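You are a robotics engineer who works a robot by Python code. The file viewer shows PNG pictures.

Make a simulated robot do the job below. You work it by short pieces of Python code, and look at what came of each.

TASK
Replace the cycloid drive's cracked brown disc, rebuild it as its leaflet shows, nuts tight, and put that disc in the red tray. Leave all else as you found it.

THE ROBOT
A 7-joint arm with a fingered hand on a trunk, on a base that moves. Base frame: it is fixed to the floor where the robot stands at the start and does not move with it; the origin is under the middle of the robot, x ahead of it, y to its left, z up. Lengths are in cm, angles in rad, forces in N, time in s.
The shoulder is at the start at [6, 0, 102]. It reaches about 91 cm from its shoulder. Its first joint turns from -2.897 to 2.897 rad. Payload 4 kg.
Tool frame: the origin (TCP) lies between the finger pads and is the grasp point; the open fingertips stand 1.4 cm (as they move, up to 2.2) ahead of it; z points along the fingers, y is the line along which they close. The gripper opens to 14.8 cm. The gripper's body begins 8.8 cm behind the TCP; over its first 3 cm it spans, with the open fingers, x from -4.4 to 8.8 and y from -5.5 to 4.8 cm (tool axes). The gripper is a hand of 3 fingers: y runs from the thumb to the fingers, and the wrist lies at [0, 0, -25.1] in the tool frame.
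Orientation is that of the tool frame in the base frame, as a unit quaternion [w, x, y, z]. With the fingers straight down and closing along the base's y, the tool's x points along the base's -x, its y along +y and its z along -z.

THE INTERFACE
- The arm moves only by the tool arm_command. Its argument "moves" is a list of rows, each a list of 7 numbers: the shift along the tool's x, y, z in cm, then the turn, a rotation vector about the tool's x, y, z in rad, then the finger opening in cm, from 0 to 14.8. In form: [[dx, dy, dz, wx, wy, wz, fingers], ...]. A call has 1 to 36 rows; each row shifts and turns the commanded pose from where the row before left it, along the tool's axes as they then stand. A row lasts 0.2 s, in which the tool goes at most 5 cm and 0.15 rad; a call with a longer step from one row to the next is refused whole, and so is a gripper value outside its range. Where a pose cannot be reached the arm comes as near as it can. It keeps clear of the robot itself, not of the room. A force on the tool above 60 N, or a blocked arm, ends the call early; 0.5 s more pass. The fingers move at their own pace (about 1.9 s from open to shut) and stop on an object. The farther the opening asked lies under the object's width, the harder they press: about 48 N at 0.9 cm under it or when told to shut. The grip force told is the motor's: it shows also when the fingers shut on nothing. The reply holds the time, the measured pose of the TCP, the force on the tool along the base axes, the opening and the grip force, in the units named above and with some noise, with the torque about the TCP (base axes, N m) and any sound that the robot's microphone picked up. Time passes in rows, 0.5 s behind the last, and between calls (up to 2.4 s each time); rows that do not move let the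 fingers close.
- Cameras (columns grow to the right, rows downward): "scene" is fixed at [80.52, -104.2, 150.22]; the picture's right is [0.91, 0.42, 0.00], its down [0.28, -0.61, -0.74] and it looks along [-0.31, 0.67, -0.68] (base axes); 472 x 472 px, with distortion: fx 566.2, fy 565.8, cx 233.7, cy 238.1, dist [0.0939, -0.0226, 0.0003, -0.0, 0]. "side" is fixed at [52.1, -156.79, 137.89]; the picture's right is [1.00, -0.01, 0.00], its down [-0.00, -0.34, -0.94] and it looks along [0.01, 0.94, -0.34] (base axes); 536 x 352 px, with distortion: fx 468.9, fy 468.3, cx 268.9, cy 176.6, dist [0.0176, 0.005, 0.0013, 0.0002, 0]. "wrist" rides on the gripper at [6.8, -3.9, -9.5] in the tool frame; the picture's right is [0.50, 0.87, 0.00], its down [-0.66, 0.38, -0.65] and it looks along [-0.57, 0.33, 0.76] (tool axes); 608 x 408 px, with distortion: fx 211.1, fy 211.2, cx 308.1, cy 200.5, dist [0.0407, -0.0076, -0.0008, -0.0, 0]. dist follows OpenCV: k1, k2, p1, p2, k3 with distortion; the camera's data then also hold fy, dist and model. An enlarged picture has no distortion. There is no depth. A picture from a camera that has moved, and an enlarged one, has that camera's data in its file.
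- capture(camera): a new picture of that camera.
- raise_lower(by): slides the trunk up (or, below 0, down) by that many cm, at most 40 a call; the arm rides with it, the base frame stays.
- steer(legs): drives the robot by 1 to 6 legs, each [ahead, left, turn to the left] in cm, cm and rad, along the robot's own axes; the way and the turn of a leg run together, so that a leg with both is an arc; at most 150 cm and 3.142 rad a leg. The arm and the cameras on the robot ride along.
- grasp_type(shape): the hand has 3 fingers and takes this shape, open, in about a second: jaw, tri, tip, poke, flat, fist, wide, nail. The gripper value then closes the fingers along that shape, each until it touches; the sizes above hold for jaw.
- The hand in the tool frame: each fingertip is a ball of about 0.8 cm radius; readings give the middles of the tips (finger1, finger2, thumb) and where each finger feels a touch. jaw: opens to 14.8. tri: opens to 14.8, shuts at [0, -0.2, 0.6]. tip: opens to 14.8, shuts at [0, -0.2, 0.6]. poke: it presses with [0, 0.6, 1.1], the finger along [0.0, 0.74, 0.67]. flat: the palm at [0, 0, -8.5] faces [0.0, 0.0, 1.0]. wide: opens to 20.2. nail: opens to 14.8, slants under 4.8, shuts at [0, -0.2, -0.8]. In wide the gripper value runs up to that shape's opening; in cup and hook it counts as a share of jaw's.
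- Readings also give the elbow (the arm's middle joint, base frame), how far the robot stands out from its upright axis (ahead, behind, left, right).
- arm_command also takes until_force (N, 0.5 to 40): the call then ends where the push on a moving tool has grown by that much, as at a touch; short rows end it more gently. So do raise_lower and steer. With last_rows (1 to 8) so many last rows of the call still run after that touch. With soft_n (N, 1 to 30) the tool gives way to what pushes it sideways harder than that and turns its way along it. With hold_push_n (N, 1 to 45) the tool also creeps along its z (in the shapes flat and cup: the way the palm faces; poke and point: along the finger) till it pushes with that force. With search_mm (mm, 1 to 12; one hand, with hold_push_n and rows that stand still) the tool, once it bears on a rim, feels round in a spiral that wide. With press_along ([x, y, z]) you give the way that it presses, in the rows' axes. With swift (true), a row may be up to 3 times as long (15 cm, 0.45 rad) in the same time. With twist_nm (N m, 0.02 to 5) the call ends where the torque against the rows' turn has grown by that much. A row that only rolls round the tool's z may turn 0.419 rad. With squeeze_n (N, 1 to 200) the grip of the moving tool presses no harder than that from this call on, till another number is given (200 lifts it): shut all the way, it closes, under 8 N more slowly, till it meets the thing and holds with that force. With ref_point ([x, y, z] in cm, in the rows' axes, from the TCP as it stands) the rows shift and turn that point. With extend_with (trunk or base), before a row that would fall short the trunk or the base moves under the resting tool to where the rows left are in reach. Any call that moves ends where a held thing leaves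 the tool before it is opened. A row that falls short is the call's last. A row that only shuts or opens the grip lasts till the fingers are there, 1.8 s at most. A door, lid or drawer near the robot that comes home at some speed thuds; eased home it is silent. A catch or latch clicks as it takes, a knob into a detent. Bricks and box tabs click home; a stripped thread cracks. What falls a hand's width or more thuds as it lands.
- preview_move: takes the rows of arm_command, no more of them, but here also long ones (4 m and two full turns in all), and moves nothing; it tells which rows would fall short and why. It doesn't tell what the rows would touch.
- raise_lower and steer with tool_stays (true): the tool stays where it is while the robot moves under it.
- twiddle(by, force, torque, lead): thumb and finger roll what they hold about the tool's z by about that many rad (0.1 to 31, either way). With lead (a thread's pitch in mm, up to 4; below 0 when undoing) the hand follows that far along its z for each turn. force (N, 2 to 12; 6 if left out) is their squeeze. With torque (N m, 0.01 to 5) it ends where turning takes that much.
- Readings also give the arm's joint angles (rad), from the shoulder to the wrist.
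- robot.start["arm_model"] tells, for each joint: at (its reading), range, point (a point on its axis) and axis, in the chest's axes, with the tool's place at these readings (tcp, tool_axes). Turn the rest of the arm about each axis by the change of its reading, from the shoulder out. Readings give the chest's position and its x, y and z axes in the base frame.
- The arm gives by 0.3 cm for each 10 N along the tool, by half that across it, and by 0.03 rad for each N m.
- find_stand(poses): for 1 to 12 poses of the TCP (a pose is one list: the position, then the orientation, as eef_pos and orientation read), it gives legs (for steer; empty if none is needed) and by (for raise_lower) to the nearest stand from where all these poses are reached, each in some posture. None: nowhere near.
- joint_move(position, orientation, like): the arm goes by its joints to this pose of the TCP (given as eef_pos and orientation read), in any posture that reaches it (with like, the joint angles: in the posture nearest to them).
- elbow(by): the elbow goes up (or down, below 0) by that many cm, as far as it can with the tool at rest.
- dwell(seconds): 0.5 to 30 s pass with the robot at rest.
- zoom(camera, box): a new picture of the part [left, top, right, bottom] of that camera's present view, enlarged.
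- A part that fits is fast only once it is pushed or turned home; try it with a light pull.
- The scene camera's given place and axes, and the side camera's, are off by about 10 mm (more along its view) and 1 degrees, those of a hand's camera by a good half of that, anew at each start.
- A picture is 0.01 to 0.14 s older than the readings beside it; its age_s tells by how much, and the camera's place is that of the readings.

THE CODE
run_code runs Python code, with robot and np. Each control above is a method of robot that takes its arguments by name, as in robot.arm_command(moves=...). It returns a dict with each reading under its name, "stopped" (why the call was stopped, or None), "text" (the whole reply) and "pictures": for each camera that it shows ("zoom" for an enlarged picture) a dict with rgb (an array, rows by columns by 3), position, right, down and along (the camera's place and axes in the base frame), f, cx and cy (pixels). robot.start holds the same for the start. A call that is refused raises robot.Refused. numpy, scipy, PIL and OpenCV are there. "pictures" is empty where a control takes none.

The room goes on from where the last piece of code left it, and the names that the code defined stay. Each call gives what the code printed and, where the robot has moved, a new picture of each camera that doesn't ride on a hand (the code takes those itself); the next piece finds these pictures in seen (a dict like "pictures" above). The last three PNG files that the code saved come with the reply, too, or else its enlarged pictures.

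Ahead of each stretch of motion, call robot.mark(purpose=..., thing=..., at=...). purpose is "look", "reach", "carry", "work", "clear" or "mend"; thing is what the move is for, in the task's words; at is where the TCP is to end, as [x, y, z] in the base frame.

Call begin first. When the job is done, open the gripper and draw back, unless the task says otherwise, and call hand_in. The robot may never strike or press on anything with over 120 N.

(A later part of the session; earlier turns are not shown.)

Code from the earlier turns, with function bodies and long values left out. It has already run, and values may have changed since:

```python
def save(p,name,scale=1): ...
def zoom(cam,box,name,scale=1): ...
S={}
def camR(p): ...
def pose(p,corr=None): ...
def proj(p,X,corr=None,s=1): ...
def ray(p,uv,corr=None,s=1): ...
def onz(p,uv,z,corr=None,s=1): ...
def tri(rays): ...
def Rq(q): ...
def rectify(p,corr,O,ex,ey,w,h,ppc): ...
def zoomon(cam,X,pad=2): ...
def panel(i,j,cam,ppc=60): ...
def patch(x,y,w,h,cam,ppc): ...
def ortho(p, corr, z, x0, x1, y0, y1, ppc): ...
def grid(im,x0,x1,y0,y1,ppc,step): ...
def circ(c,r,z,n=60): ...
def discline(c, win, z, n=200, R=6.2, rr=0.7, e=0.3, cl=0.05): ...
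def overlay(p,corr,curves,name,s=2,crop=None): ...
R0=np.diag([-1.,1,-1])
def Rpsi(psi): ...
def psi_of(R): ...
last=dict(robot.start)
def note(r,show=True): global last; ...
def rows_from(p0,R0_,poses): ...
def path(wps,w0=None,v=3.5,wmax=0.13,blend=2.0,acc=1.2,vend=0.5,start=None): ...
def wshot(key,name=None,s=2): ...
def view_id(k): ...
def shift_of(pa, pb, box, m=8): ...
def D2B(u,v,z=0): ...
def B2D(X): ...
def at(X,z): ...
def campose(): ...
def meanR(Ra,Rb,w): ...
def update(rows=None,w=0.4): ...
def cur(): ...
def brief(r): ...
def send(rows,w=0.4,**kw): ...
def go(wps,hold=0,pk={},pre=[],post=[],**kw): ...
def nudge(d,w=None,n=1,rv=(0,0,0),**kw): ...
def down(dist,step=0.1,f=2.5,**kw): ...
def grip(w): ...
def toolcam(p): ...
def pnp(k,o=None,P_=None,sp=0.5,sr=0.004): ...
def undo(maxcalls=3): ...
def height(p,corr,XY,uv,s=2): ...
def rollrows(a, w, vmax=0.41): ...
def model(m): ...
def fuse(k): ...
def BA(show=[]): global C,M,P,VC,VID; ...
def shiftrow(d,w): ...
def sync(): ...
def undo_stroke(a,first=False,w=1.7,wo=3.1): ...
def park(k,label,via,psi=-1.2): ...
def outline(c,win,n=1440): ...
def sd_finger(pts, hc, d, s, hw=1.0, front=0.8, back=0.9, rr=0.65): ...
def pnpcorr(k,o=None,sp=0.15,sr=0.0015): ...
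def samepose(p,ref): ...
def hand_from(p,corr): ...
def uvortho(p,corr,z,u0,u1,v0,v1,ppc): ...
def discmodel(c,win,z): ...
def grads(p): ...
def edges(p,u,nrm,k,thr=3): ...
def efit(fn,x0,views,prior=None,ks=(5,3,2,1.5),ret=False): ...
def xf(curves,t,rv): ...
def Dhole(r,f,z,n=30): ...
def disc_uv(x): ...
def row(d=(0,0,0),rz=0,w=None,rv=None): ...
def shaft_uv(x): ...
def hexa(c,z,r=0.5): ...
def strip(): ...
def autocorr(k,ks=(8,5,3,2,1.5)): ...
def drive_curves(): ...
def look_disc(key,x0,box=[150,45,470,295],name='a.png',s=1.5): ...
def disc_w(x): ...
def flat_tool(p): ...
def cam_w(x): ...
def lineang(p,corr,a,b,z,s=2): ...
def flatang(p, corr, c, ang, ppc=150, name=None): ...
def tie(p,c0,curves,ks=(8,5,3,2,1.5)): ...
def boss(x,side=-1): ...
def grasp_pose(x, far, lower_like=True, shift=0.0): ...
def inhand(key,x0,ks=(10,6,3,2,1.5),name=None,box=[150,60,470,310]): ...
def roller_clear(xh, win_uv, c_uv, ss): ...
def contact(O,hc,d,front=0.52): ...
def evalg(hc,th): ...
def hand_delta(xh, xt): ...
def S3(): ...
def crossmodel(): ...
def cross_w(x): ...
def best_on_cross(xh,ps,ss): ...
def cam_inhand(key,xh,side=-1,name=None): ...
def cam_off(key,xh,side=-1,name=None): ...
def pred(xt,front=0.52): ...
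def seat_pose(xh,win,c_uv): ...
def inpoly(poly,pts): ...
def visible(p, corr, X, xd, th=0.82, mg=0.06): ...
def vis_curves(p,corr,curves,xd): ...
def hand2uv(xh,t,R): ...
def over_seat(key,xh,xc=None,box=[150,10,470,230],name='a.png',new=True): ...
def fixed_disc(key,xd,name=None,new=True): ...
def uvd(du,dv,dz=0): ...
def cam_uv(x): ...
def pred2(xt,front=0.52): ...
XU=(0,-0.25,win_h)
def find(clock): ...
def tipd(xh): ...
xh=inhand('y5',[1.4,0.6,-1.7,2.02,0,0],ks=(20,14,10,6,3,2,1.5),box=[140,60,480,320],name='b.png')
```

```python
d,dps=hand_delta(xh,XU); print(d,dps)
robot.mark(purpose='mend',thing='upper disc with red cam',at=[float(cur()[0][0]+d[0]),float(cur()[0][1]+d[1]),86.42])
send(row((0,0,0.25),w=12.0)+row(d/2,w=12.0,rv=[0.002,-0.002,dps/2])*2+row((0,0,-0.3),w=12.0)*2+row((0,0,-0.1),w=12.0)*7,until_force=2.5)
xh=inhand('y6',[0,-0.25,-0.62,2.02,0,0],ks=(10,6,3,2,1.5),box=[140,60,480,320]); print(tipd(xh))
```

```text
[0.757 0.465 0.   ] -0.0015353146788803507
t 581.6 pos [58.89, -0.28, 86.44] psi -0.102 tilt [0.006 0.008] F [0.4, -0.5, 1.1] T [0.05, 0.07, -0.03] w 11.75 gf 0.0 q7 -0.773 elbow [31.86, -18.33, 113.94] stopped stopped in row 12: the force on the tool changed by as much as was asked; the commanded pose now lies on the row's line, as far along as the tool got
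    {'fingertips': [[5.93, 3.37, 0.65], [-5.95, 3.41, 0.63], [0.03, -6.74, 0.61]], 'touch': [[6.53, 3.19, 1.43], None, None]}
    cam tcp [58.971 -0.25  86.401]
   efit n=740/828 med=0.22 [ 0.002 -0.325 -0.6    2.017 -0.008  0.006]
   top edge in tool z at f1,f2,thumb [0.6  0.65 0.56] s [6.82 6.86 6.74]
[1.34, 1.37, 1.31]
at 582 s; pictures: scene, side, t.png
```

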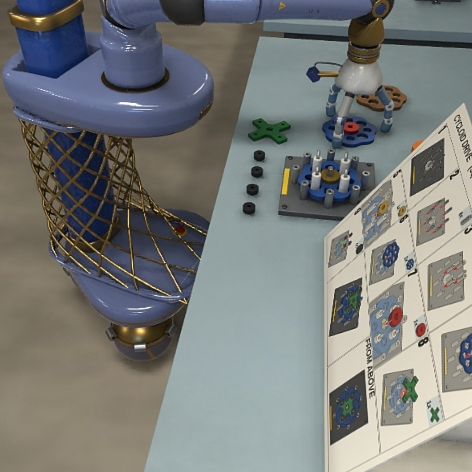

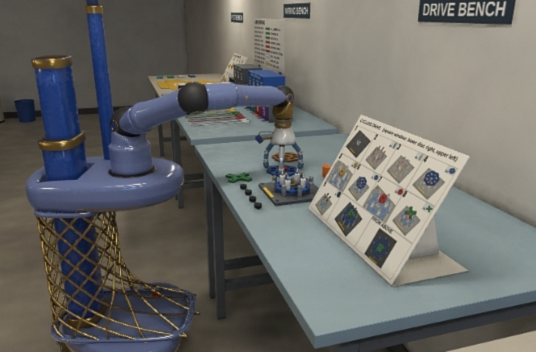

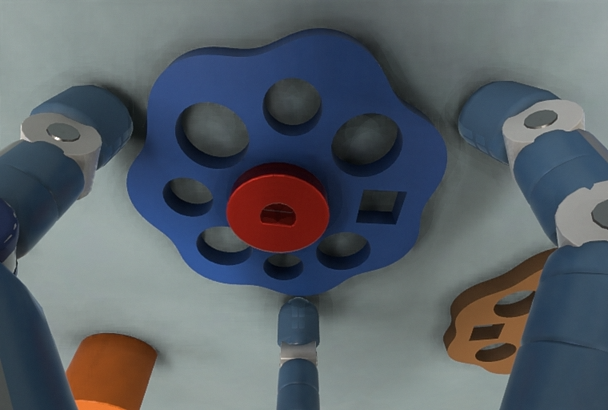

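```python
Rf=cur()[1]@R0.T
send(row((0,0,0.0),rv=Rf@np.array([xh[4],xh[5],0])*0.8)+grip(9.0)*5,squeeze_n=3)
xh=inhand('y7',xh,ks=(10,6,3,2,1.5),box=[140,60,480,320]); print(tipd(xh)); S['z2']=zoom('side',[262,150,312,184],'a.png',1.5)
```

```text
t 583.4 pos [58.87, -0.28, 86.49] psi -0.102 tilt [0.    0.008] F [-0.07, 0.58, 2.18] T [0.09, -0.02, 0.02] w 10.23 gf 2.7 q7 -0.778 elbow [31.81, -18.27, 113.95] stopped None
    {'fingertips': [[4.89, 2.75, 0.68], [-5.09, 2.86, 0.61], [-0.01, -6.1, 0.57]], 'touch': [[4.97, 2.78, 0.9], [-5.04, 2.76, 0.92], [0.0, -5.53, 0.69]]}
    cmd [58.93  -0.265 86.42 ] read-cmd [-0.06  -0.015  0.07 ] cam-cmd [ 0.078 -0.034 -0.044] rot [0.005 0.001 0.   ] [0.003 0.001 0.001]
   efit n=716/828 med=0.25 [ 0.112 -0.287 -0.654  2.006 -0.006 -0.003]
   top edge in tool z at f1,f2,thumb [0.68 0.66 0.63] s [5.61 5.84 6.1 ]
[0.24, 0.23, 0.71]
at 583 s; pictures: scene, side, t.png, a.png
```

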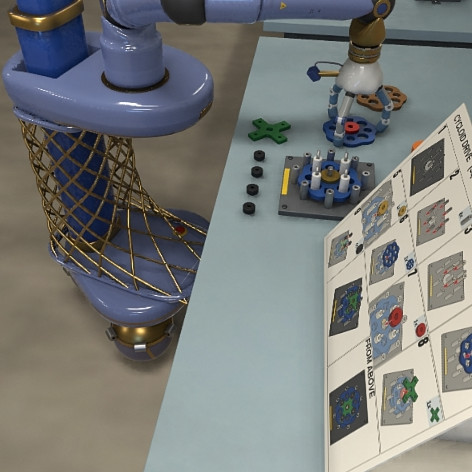

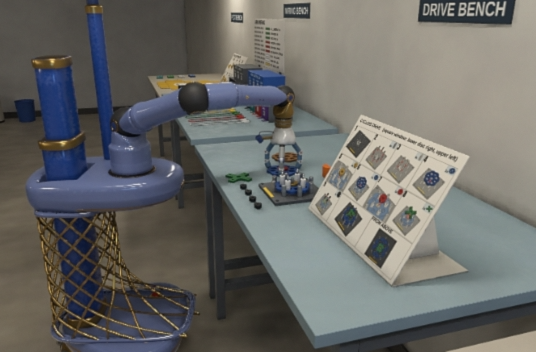

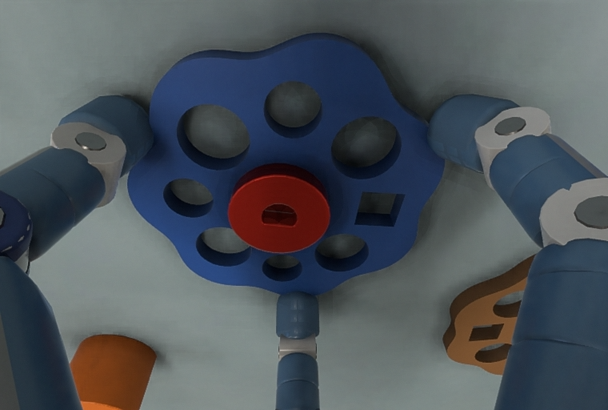

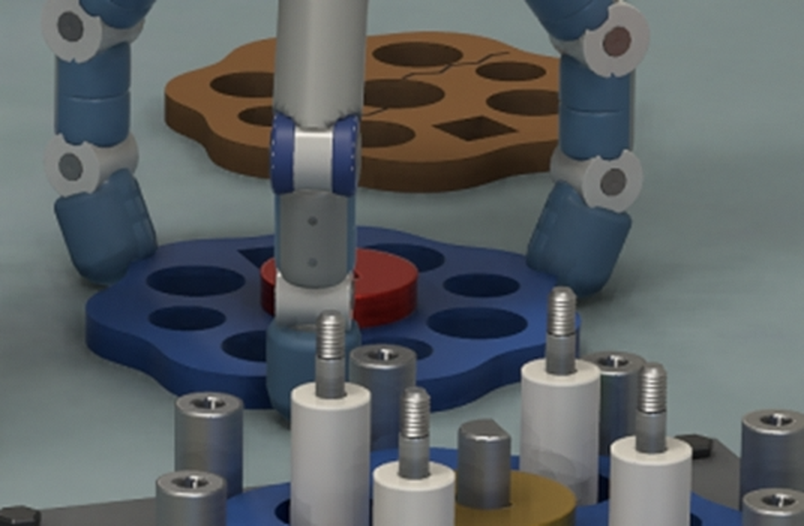

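```python
robot.mark(purpose='carry',thing='upper disc with red cam',at=[58.9,-0.3,87.1])
send(row((0,0,0.12))*5+row()*2)
xh=inhand('y8',xh,ks=(14,10,6,3,2,1.5),box=[140,60,480,320],name='b.png'); print(tipd(xh)); S['z2']=zoom('side',[262,150,312,184],'a.png',1.5)
```

```text
t 584.9 pos [58.84, -0.2, 87.07] psi -0.102 tilt [0. 0.] F [0.41, 0.31, 1.17] T [-0.09, 0.01, -0.01] w 9.3 gf 2.7 q7 -0.778 elbow [31.86, -18.36, 114.24] stopped None
    {'fingertips': [[4.47, 2.6, 0.69], [-4.66, 2.71, 0.58], [0.03, -5.5, 0.58]], 'touch': [[4.63, 2.8, 1.5], [-4.82, 2.79, 1.48], [0.01, -5.49, 1.23]]}
    cmd [58.934 -0.275 87.026] read-cmd [-0.094  0.075  0.044] cam-cmd [ 0.063 -0.011 -0.148] rot [-0.004  0.001  0.   ] [-0.002  0.001  0.001]
   efit n=688/828 med=0.25 [ 0.141 -0.335 -1.193  2.001  0.004 -0.001]
   top edge in tool z at f1,f2,thumb [1.19 1.17 1.21] s [5.17 5.39 5.5 ]
[-0.15, -0.23, 0.06]
at 585 s; pictures: scene, side, t.png, b.png, a.png
```

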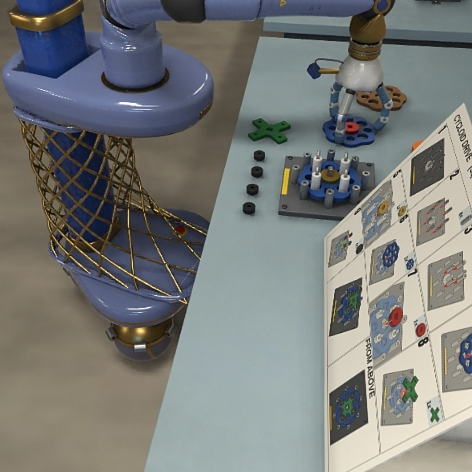

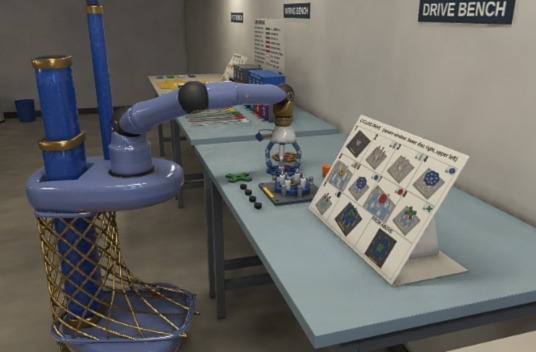

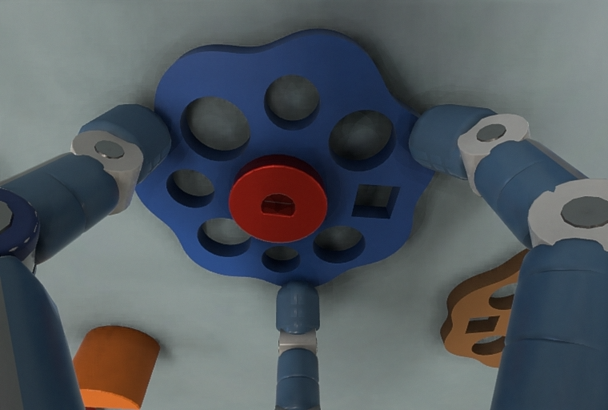

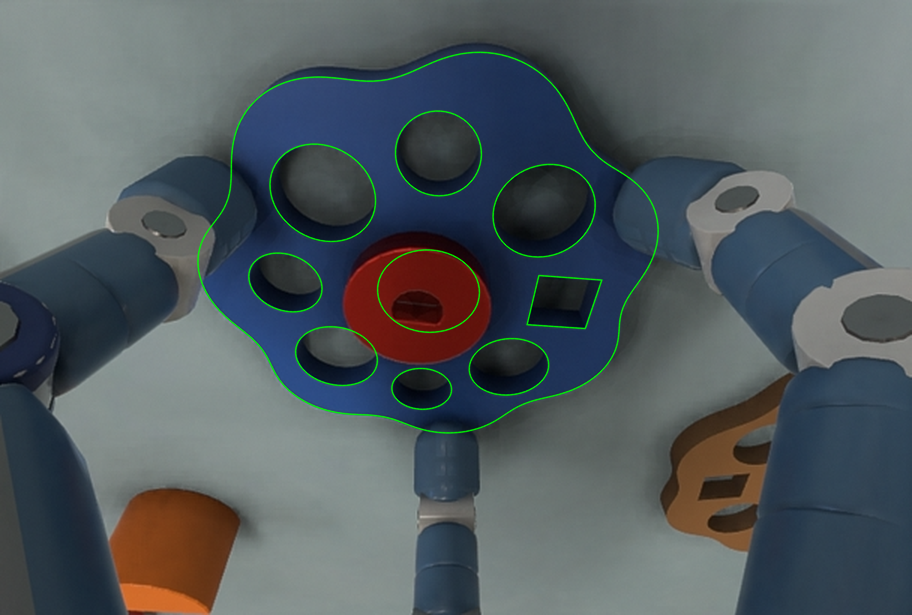

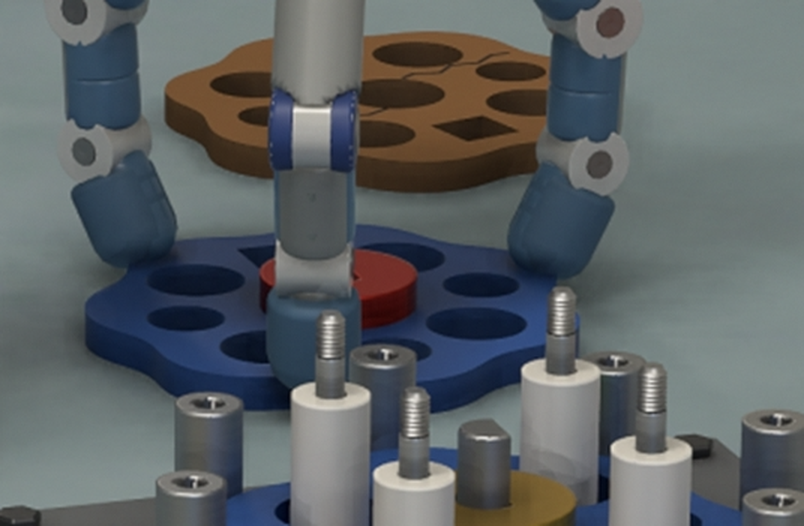

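```python
send(grip(7.5)*2+row((0,0,0.1),w=7.5)*6+row(w=7.5)*3,squeeze_n=9)
xh=inhand('y9',xh,ks=(14,10,6,3,2,1.5),box=[140,60,480,320],name='b.png'); print(tipd(xh)); S['z2']=zoom('side',[262,150,312,184],'a.png',1.5)
```

```text
t 587.3 pos [58.82, -0.21, 87.47] psi -0.102 tilt [0.    0.006] F [0.33, -0.53, -1.23] T [0.0, -0.02, 0.02] w 8.96 gf 9.3 q7 -0.784 elbow [31.83, -18.28, 114.4] stopped None
    {'fingertips': [[4.55, 2.52, 0.61], [-4.68, 2.57, 0.58], [0.03, -5.36, 0.61]], 'touch': [[4.48, 2.6, 1.41], [-4.88, 2.48, 1.53], [-0.28, -5.76, 1.4]]}
    cmd [58.928 -0.262 87.605] read-cmd [-0.108  0.052 -0.135] cam-cmd [ 0.037 -0.022  0.039] rot [ 0.003  0.    -0.   ] [ 0.002 -0.001 -0.001]
   efit n=676/828 med=0.23 [ 0.157 -0.556 -1.244  2.003  0.005 -0.   ]
   top edge in tool z at f1,f2,thumb [1.23 1.23 1.27] s [5.2  5.34 5.36]
[-0.02, -0.19, -0.3]
at 587 s; pictures: scene, side, t.png, b.png, a.png
```

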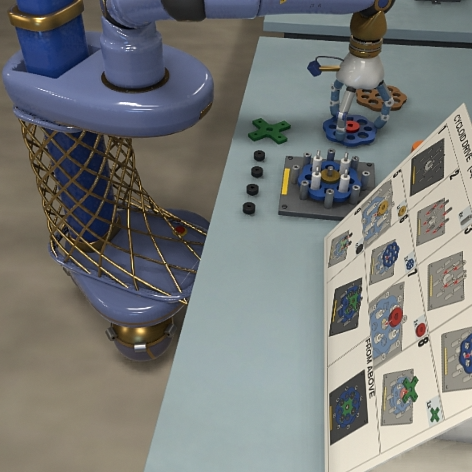

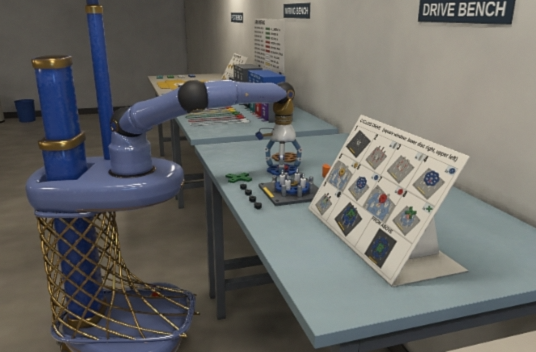

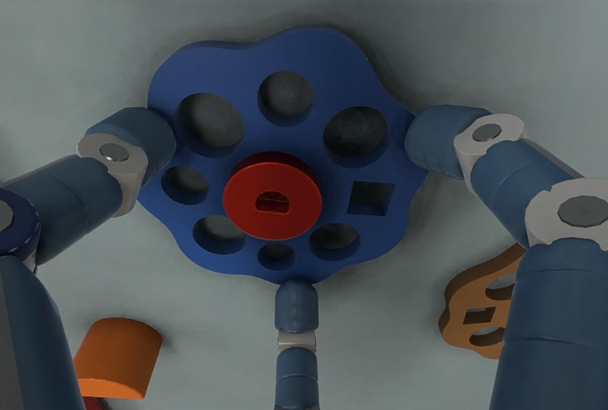

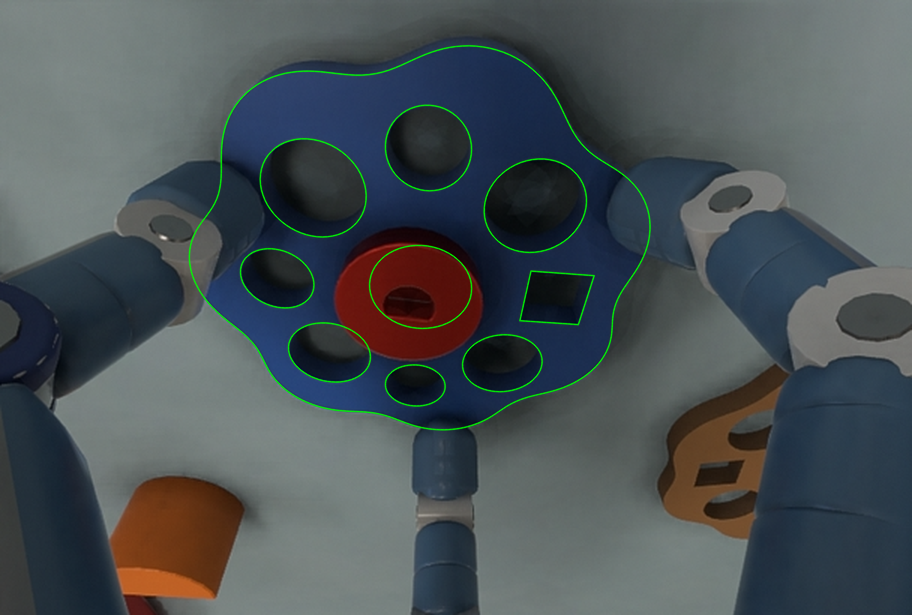

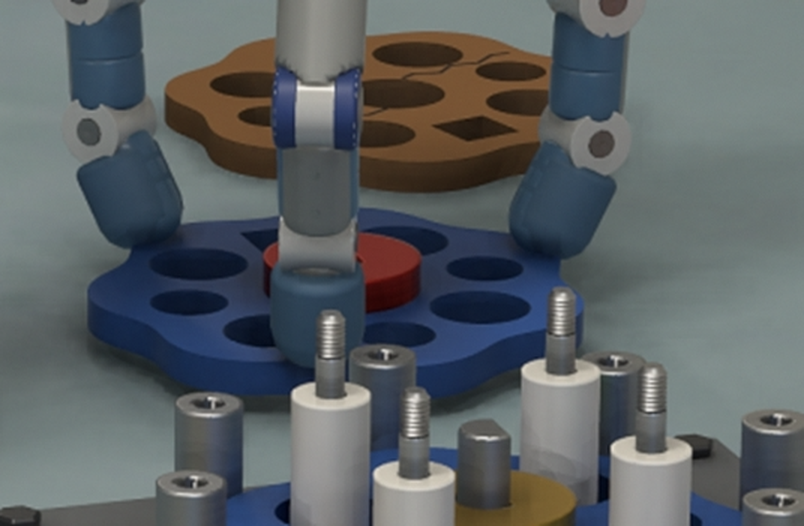

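```python
xc,off=cam_off('y9c',xh,side=1,name='a.png')
xh2=inhand('y9b',xh,ks=(4,3,2,1.5),box=[140,60,480,320]); print(xh2-xh)
```

```text
efit n=131/150 med=0.38 [ 0.213 -0.798 -0.381  0.458  0.006 -0.   ]
   flat off -0.069 cam centre in disc [-0.05  -0.244  0.863]
   efit n=681/828 med=0.23 [ 0.157 -0.556 -1.243  2.003  0.005 -0.   ]
   top edge in tool z at f1,f2,thumb [1.23 1.23 1.27] s [5.2  5.34 5.36]
[-0.    -0.     0.001  0.    -0.     0.   ]
at 587 s; pictures: a.png, t.png
```

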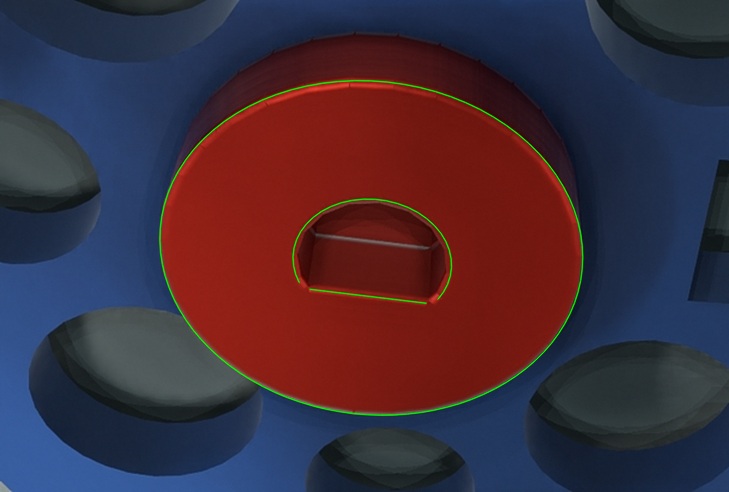

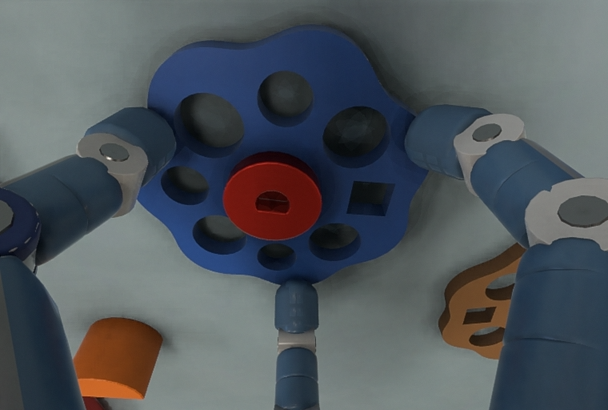

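```python
robot.mark(purpose='mend',thing='red cam',at=[58.9,-0.3,87.0])
send(row((0,0,-0.2))*2+row((0,0,-0.13))+row()*2)
print(last['mean force'])
assert last['mean force'][2]>-0.6
rp=[float(-xh[0]),float(xh[1]),0.0]
r=brief(robot.arm_command(moves=[[0,0,0,0,0,0.038,7.5]]*2+[[0,0,0,0,0,0,7.5]]+[[0,0,-0.15,0,0,0,7.5]]*2+[[0,0,-0.3,0,0,0,7.5]]*3+[[0,0,0,0,0,0,7.5]]*2,ref_point=rp)); update(); sync()
xh=inhand('y10',xh,ks=(10,6,3,2,1.5),box=[140,60,480,320]); print(tipd(xh)); xc,off=cam_off('y10c',xh,side=1,name='a.png')
```

```text
t 588.4 pos [58.94, -0.24, 87.16] psi -0.102 tilt [0.    0.004] F [-0.15, 0.24, 0.03] T [-0.03, 0.05, -0.02] w 8.96 gf 9.4 q7 -0.78 elbow [31.57, -18.5, 114.2] stopped None
    {'fingertips': [[4.55, 2.52, 0.61], [-4.68, 2.57, 0.58], [0.03, -5.36, 0.61]], 'touch': [[4.52, 2.59, 1.54], [-4.88, 2.52, 1.51], [-0.33, -5.62, 1.41]]}
    cmd [58.914 -0.256 87.056] read-cmd [0.026 0.016 0.104] cam-cmd [-0.003 -0.065  0.088] rot [0. 0. 0.] [-0.002 -0.002 -0.002]
[-0.15, 0.24, 0.03]
t 590.6 pos [58.93, -0.25, 88.31] psi -0.180 tilt [0.002 0.002] F [-0.23, -0.13, -0.55] T [-0.01, -0.01, 0.03] w 8.96 gf 8.6 q7 -0.714 elbow [31.55, -18.08, 114.97] stopped None
    {'fingertips': [[4.41, 2.5, 0.63], [-4.68, 2.57, 0.58], [0.03, -5.36, 0.61]], 'touch': [[4.52, 2.66, 1.47], [-4.83, 2.48, 1.42], [-0.33, -5.8, 1.32]]}
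    cam tcp [58.997 -0.197 88.263]
   efit n=662/828 med=0.21 [ 0.169 -0.56  -1.246  2.005  0.005  0.   ]
   top edge in tool z at f1,f2,thumb [1.23 1.23 1.27] s [5.07 5.34 5.36]
[-0.14, -0.19, -0.3]
   efit n=127/150 med=0.30 [ 0.304 -0.805 -0.446  0.437  0.01   0.015]
   flat off -0.012 cam centre in disc [ 0.019 -0.28   0.8  ]
at 591 s; pictures: scene, side, t.png, a.png
```

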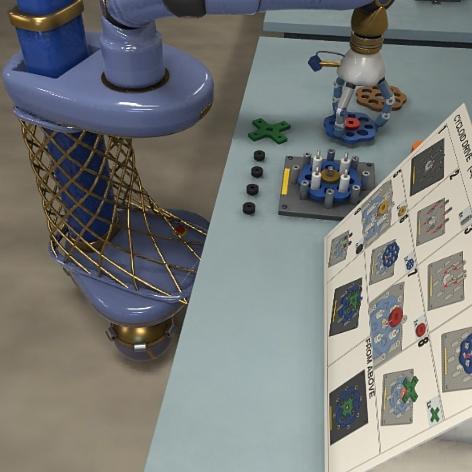

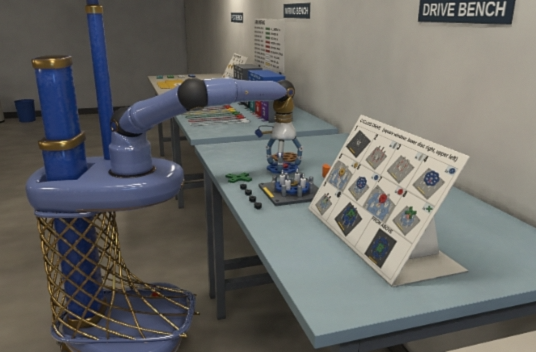

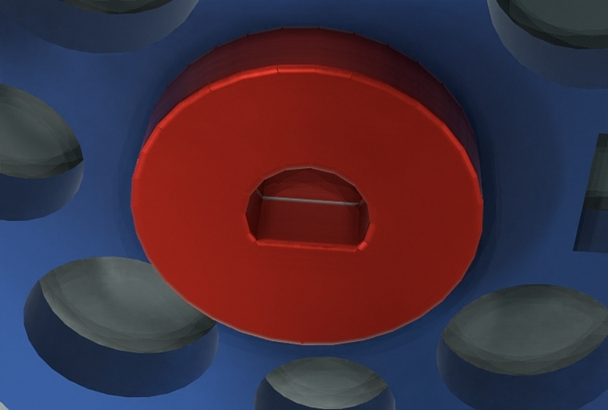

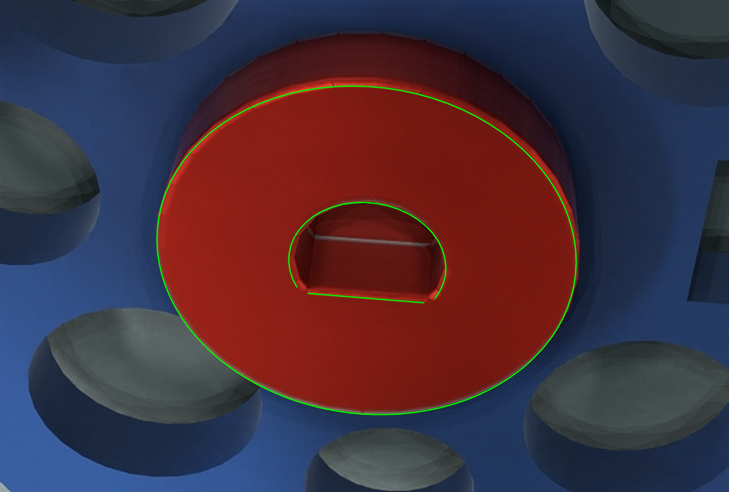

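```python
hc,ps=seat_pose(xh,np.pi/2,(0,0.27)); print(hc,ps)
p,R=cur()
robot.mark(purpose='carry',thing='upper disc with red cam',at=[float(hc[0]),float(hc[1]),91.0])
go([([p[0]+0.3,p[1]-2.0,93.0],psi_of(R),7.5),([p[0]+0.8,p[1]-6,95.0],psi_of(R),7.5),([hc[0],hc[1],94.9],ps,7.5),([hc[0],hc[1],94.4],ps,7.5)],pk=dict(v=1.6,acc=0.35,vend=0.2,blend=2.0))
xh=inhand('a1',xh,ks=(10,6,3,2,1.5),box=[140,60,480,320]); xc,off=cam_off('a1c',xh,side=1)
xd,t,R=over_seat('a1w',xh,xc,box=[140,20,460,240]); xf_=fixed_disc('a1',xd,'b.png')
```

```text
[ 61.006 -20.454   0.   ] -0.1352609454420819
t 595.2 pos [60.99, -20.56, 94.47] psi -0.140 tilt [ 0.004 -0.004] F [0.0, -0.1, -1.1] T [0.04, -0.02, 0.02] w 8.95 gf 8.8 q7 -1.288 elbow [28.98, -22.02, 115.2] stopped None
    {'fingertips': [[4.41, 2.5, 0.63], [-4.68, 2.57, 0.58], [0.03, -5.36, 0.61]], 'touch': [[4.5, 2.58, 1.4], [-4.86, 2.47, 1.49], [-0.2, -5.86, 1.34]]}
    cmd [ 61.006 -20.454  94.4  ] read-cmd [-0.016 -0.106  0.07 ] cam-cmd [-0.01  -0.086 -0.006] rot [-0.004 -0.004 -0.005] [-0.005 -0.004 -0.007]
   efit n=666/828 med=0.21 [ 0.175 -0.566 -1.258  2.004  0.006 -0.   ]
   top edge in tool z at f1,f2,thumb [1.24 1.24 1.29] s [5.07 5.34 5.36]
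   efit n=130/150 med=0.33 [ 0.223 -0.829 -0.392  0.344  0.007 -0.002]
   flat off -0.009 cam centre in disc [-0.067 -0.259  0.865]
   efit n=137/210 med=0.29 [ 0.096 -0.109  0.041 -0.    -0.     0.   ]
   efit n=153/227 med=0.29 [ 0.098 -0.118  0.053 -0.    -0.     0.   ]
   hand [ 60.91  -20.482  94.318] psi -0.142 disc uv [-0.097  0.257  8.124  1.564  0.001 -0.005]
   cam hole bottom uv [-0.16   0.002] z 7.3408786128907195
   efit n=171/223 med=0.46 [ 0.037 -0.036  0.275]
   efit n=249/318 med=0.44 [-0.002  0.031  0.039]
   efit n=1181/1536 med=0.23 [-0.089  0.259  8.132  1.564  0.001 -0.006]
at 595 s; pictures: scene, side, a.png, t.png, b.png
```

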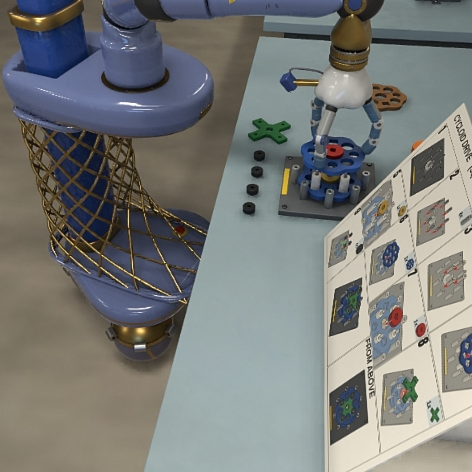

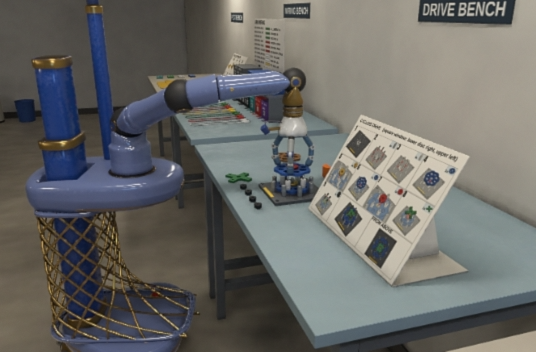

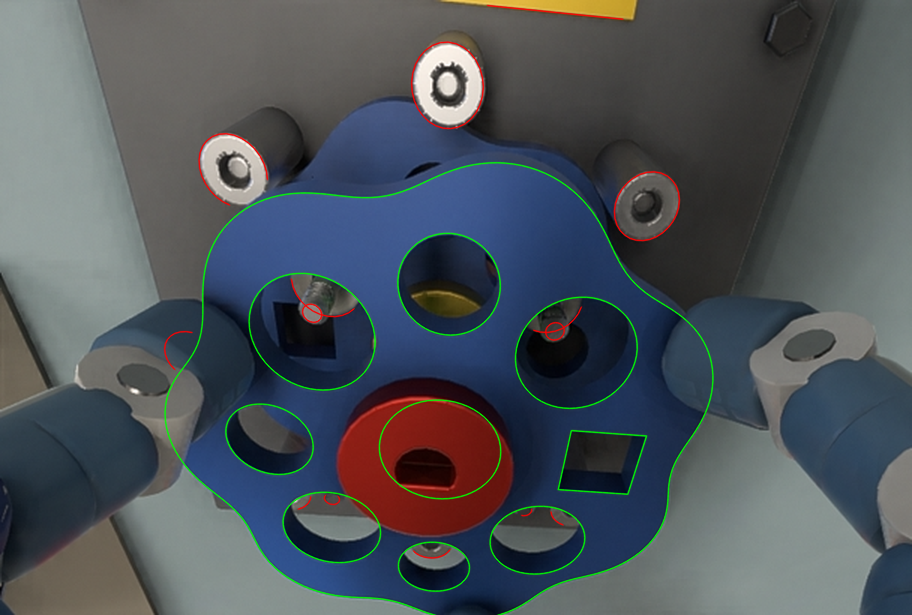

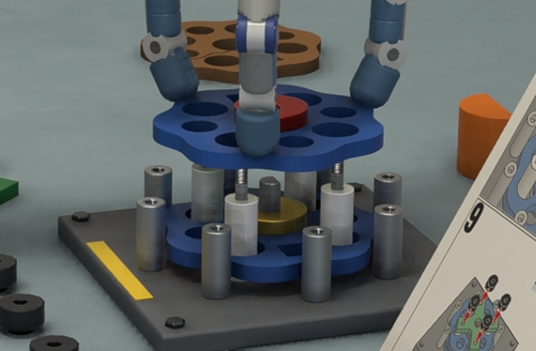

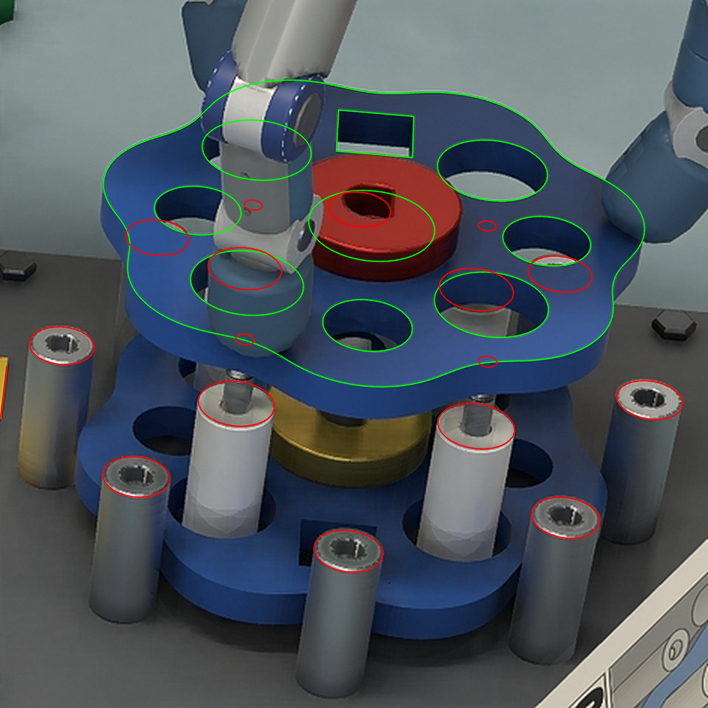

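```python
robot.mark(purpose='work',thing='upper disc with red cam',at=[61.05,-20.45,91.0])
d=uvd(0.10,0.0,-1.85); rows=[]
for f_ in (0.15,0.25,0.25,0.2,0.1,0.05): rows+=row(d*f_,rv=np.array([0.0,0.004,0.006])*f_)
send(rows,until_force=3)
xh=inhand('a2',xh,ks=(6,3,2,1.5),box=[140,60,480,320]); xc,off=cam_off('a2c',xh,side=1)
xd,t,R=over_seat('a2w',xh,xc,box=[140,20,460,240]); xf_=fixed_disc('a2',xd,'b.png')
```

```text
t 596.7 pos [61.01, -20.45, 92.42] psi -0.132 tilt [0.002 0.004] F [0.2, 0.5, -1.0] T [0.04, -0.03, 0.0] w 8.95 gf 8.9 q7 -1.288 elbow [28.7, -22.01, 113.89] stopped None
    {'fingertips': [[4.41, 2.5, 0.63], [-4.68, 2.57, 0.58], [0.03, -5.36, 0.61]], 'touch': [[4.54, 2.6, 1.49], [-4.86, 2.48, 1.45], [-0.19, -5.79, 1.43]]}
    cmd [ 61.093 -20.463  92.563] read-cmd [-0.083  0.013 -0.143] cam-cmd [ 0.06   0.028 -0.135] rot [ 0.006 -0.005 -0.   ] [ 0.005 -0.004 -0.001]
   efit n=660/828 med=0.23 [ 0.174 -0.568 -1.253  2.004  0.006  0.   ]
   top edge in tool z at f1,f2,thumb [1.23 1.23 1.28] s [5.07 5.34 5.36]
   efit n=131/150 med=0.31 [ 0.223 -0.829 -0.393  0.344  0.008 -0.001]
   flat off -0.010 cam centre in disc [-0.066 -0.258  0.86 ]
   efit n=183/284 med=0.44 [ 0.018 -0.033 -0.042 -0.    -0.     0.003]
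   efit n=178/284 med=0.40 [ 0.022 -0.033 -0.04  -0.    -0.     0.003]
   hand [ 61.027 -20.445  92.432] psi -0.135 disc uv [ 0.028  0.269  6.238  1.571  0.011 -0.001]
   cam hole bottom uv [-0.033  0.024] z 5.44658123084028
   efit n=173/268 med=0.52 [ 0.119 -0.05   0.69 ]
   efit n=203/310 med=0.39 [0.014 0.063 0.344]
   efit n=1157/1536 med=0.26 [ 0.086  0.364  6.181  1.573  0.007 -0.004]
at 597 s; pictures: scene, side, a.png, t.png, b.png
```

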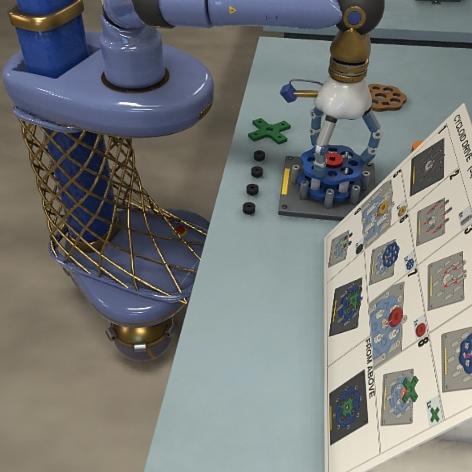

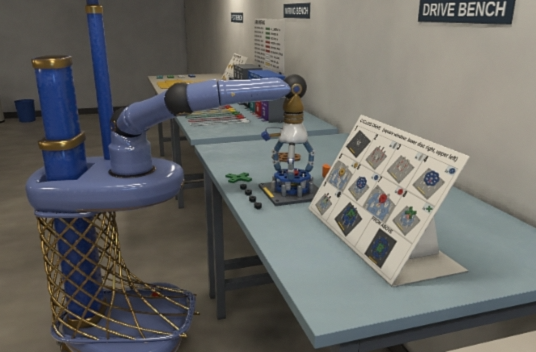

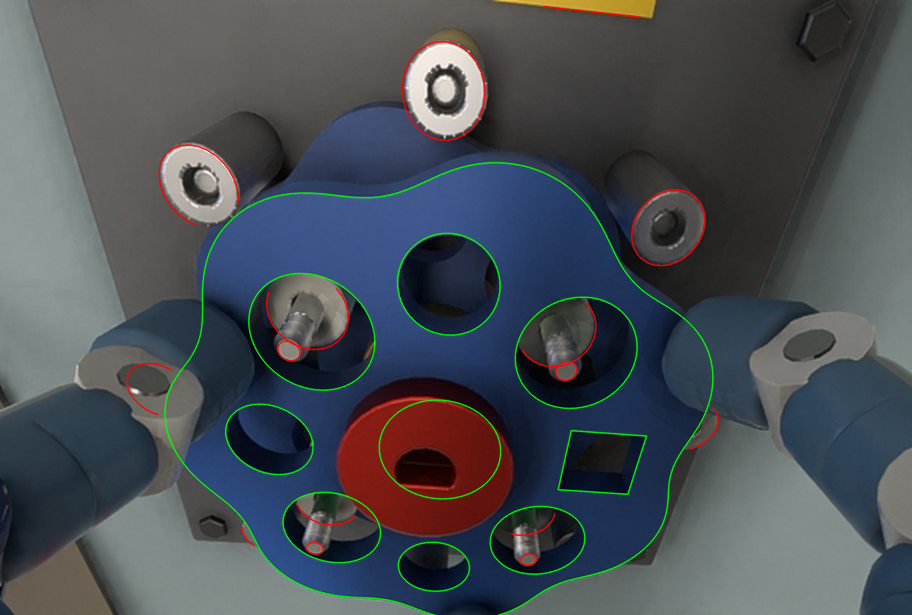

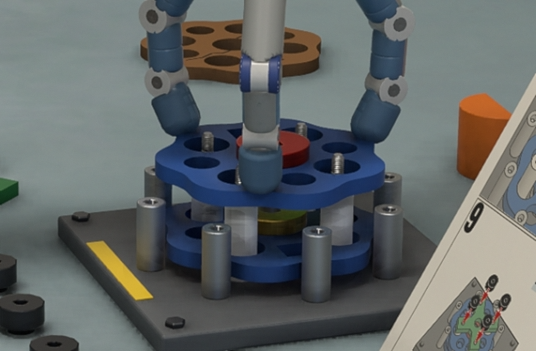

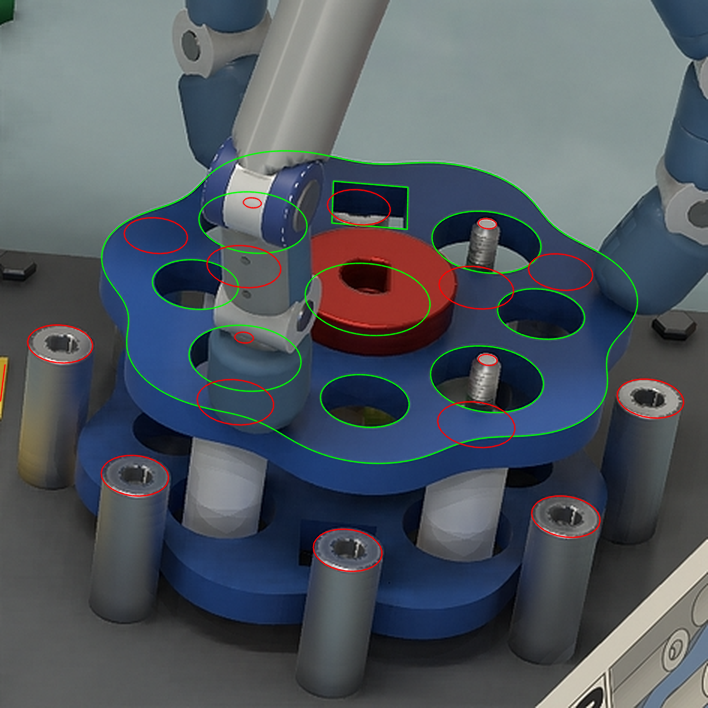

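```python
send(row(uvd(-0.01,-0.04,-0.06),rv=[-0.005,0,0])+row(uvd(0,0,-0.1))*6,until_force=2.2)
xh=inhand('a3',xh,ks=(6,3,2,1.5),box=[140,60,480,320]); xc,off=cam_off('a3c',xh,side=1,name='c.png')
xd,t,R=over_seat('a3w',xh,xc,box=[140,20,460,240]); S['z2']=zoom('side',[272,164,318,194],'b.png',1.8)
```

```text
t 598.5 pos [60.92, -20.62, 91.77] psi -0.130 tilt [-0.005 -0.01 ] F [0.0, 1.2, -1.1] T [0.02, -0.01, 0.01] w 8.95 gf 8.7 q7 -1.279 elbow [28.63, -22.0, 114.15] stopped None
    {'fingertips': [[4.41, 2.5, 0.63], [-4.68, 2.57, 0.58], [0.03, -5.36, 0.61]], 'touch': [[4.5, 2.54, 1.52], [-4.91, 2.42, 1.45], [-0.22, -5.83, 1.41]]}
    cmd [ 61.091 -20.499  91.847] read-cmd [-0.171 -0.121 -0.077] cam-cmd [-0.1   -0.082 -0.13 ] rot [-0.005  0.004  0.002] [-0.004  0.003 -0.   ]
   efit n=651/828 med=0.26 [ 0.173 -0.564 -1.254  2.005  0.007  0.   ]
   top edge in tool z at f1,f2,thumb [1.23 1.23 1.29] s [5.07 5.34 5.36]
   efit n=129/150 med=0.29 [ 0.226 -0.805 -0.399  0.529  0.01  -0.002]
   flat off -0.010 cam centre in disc [-0.054 -0.241  0.855]
   efit n=247/362 med=0.39 [ 0.077  0.052  0.042 -0.002  0.     0.002]
   efit n=240/358 med=0.36 [ 0.074  0.046  0.046 -0.002  0.     0.002]
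   hand [ 61.    -20.495  91.752] psi -0.133 disc uv [-0.02   0.219  5.562  1.574 -0.     0.003]
   cam hole bottom uv [-0.073 -0.016] z 4.768835506082397
at 599 s; pictures: scene, side, t.png, a.png, b.png
```

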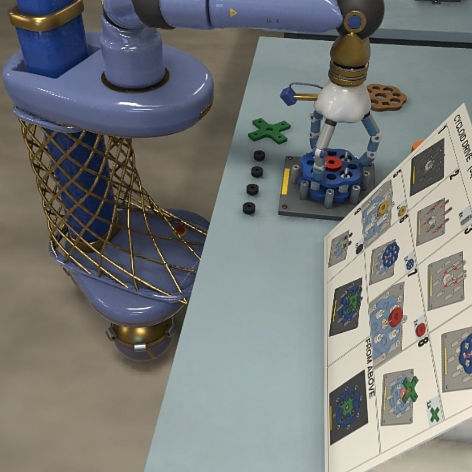

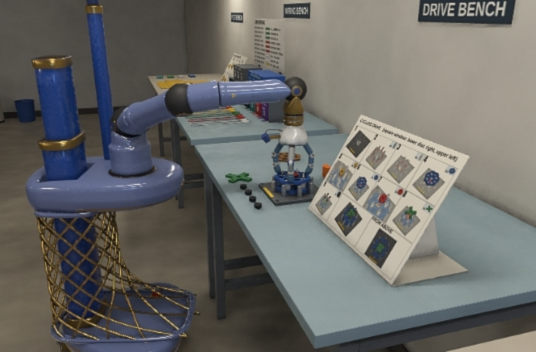

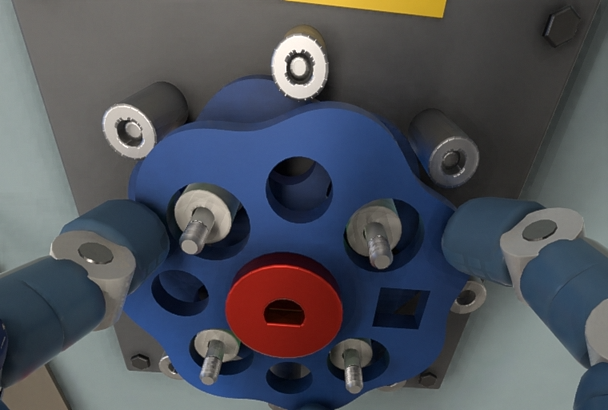

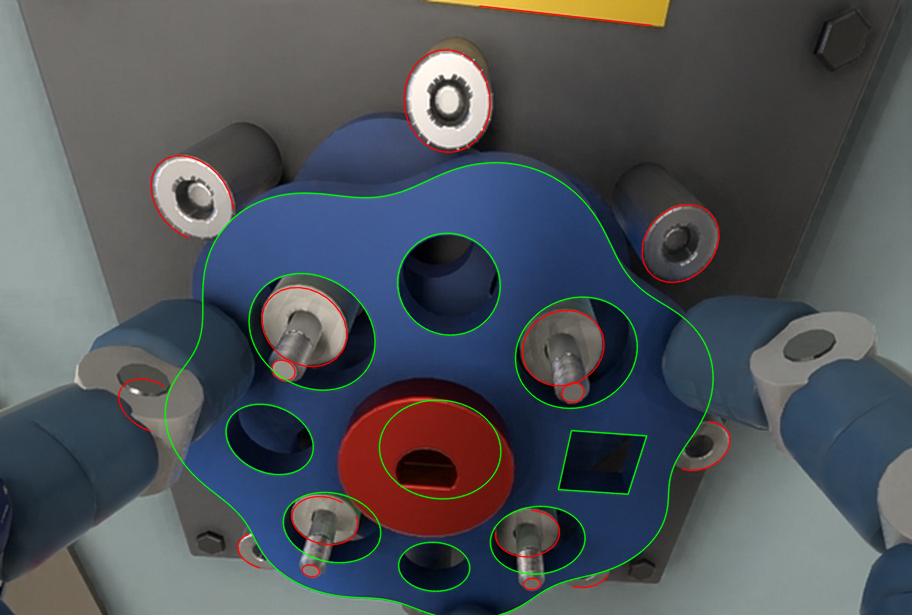

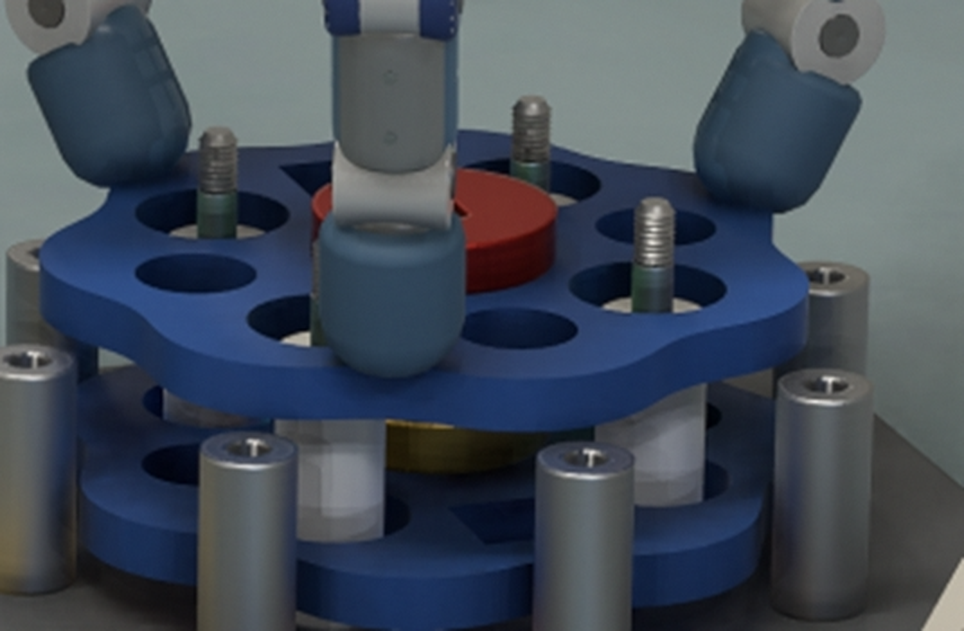

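```python
send(row(uvd(0.02,0.03,-0.06))+row(uvd(0,0,-0.1))*10,until_force=2.2)
xh=inhand('a4',xh,ks=(6,3,2,1.5),box=[140,60,480,320]); xc,off=cam_off('a4c',xh,side=1,name='c.png')
xd,t,R=over_seat('a4w',xh,xc,box=[140,20,460,240]); S['z2']=zoom('side',[272,164,318,194],'b.png',1.8)
```

```text
t 600.9 pos [61.04, -20.5, 90.84] psi -0.130 tilt [-0.005 -0.01 ] F [-0.4, -0.1, -1.3] T [-0.03, 0.0, -0.02] w 8.95 gf 9.3 q7 -1.272 elbow [28.31, -22.58, 113.76] stopped None
    {'fingertips': [[4.41, 2.5, 0.63], [-4.68, 2.57, 0.58], [0.03, -5.36, 0.61]], 'touch': [[4.56, 2.6, 1.48], [-4.87, 2.47, 1.49], [-0.23, -5.8, 1.42]]}
    cmd [ 61.047 -20.505  90.746] read-cmd [-0.007  0.005  0.094] cam-cmd [0.001 0.002 0.098] rot [-0.003  0.002  0.002] [-0.003  0.003 -0.   ]
   efit n=605/828 med=0.25 [ 0.171 -0.571 -1.246  2.004  0.006 -0.001]
   top edge in tool z at f1,f2,thumb [1.23 1.22 1.28] s [5.07 5.34 5.36]
   efit n=123/150 med=0.24 [ 0.279 -0.816 -0.446  0.426  0.007  0.018]
   flat off -0.021 cam centre in disc [-0.005 -0.268  0.8  ]
   efit n=257/405 med=0.44 [ 0.05  -0.061  0.055 -0.003  0.001  0.003]
   efit n=259/405 med=0.44 [ 0.05  -0.077  0.052 -0.004  0.001  0.004]
   hand [ 61.032 -20.441  90.782] psi -0.133 disc uv [0.022 0.258 4.601 1.571 0.001 0.001]
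   cam hole bottom uv [ 0.019 -0.004] z 3.7520546567534865
at 601 s; pictures: scene, side, t.png, a.png, b.png
```

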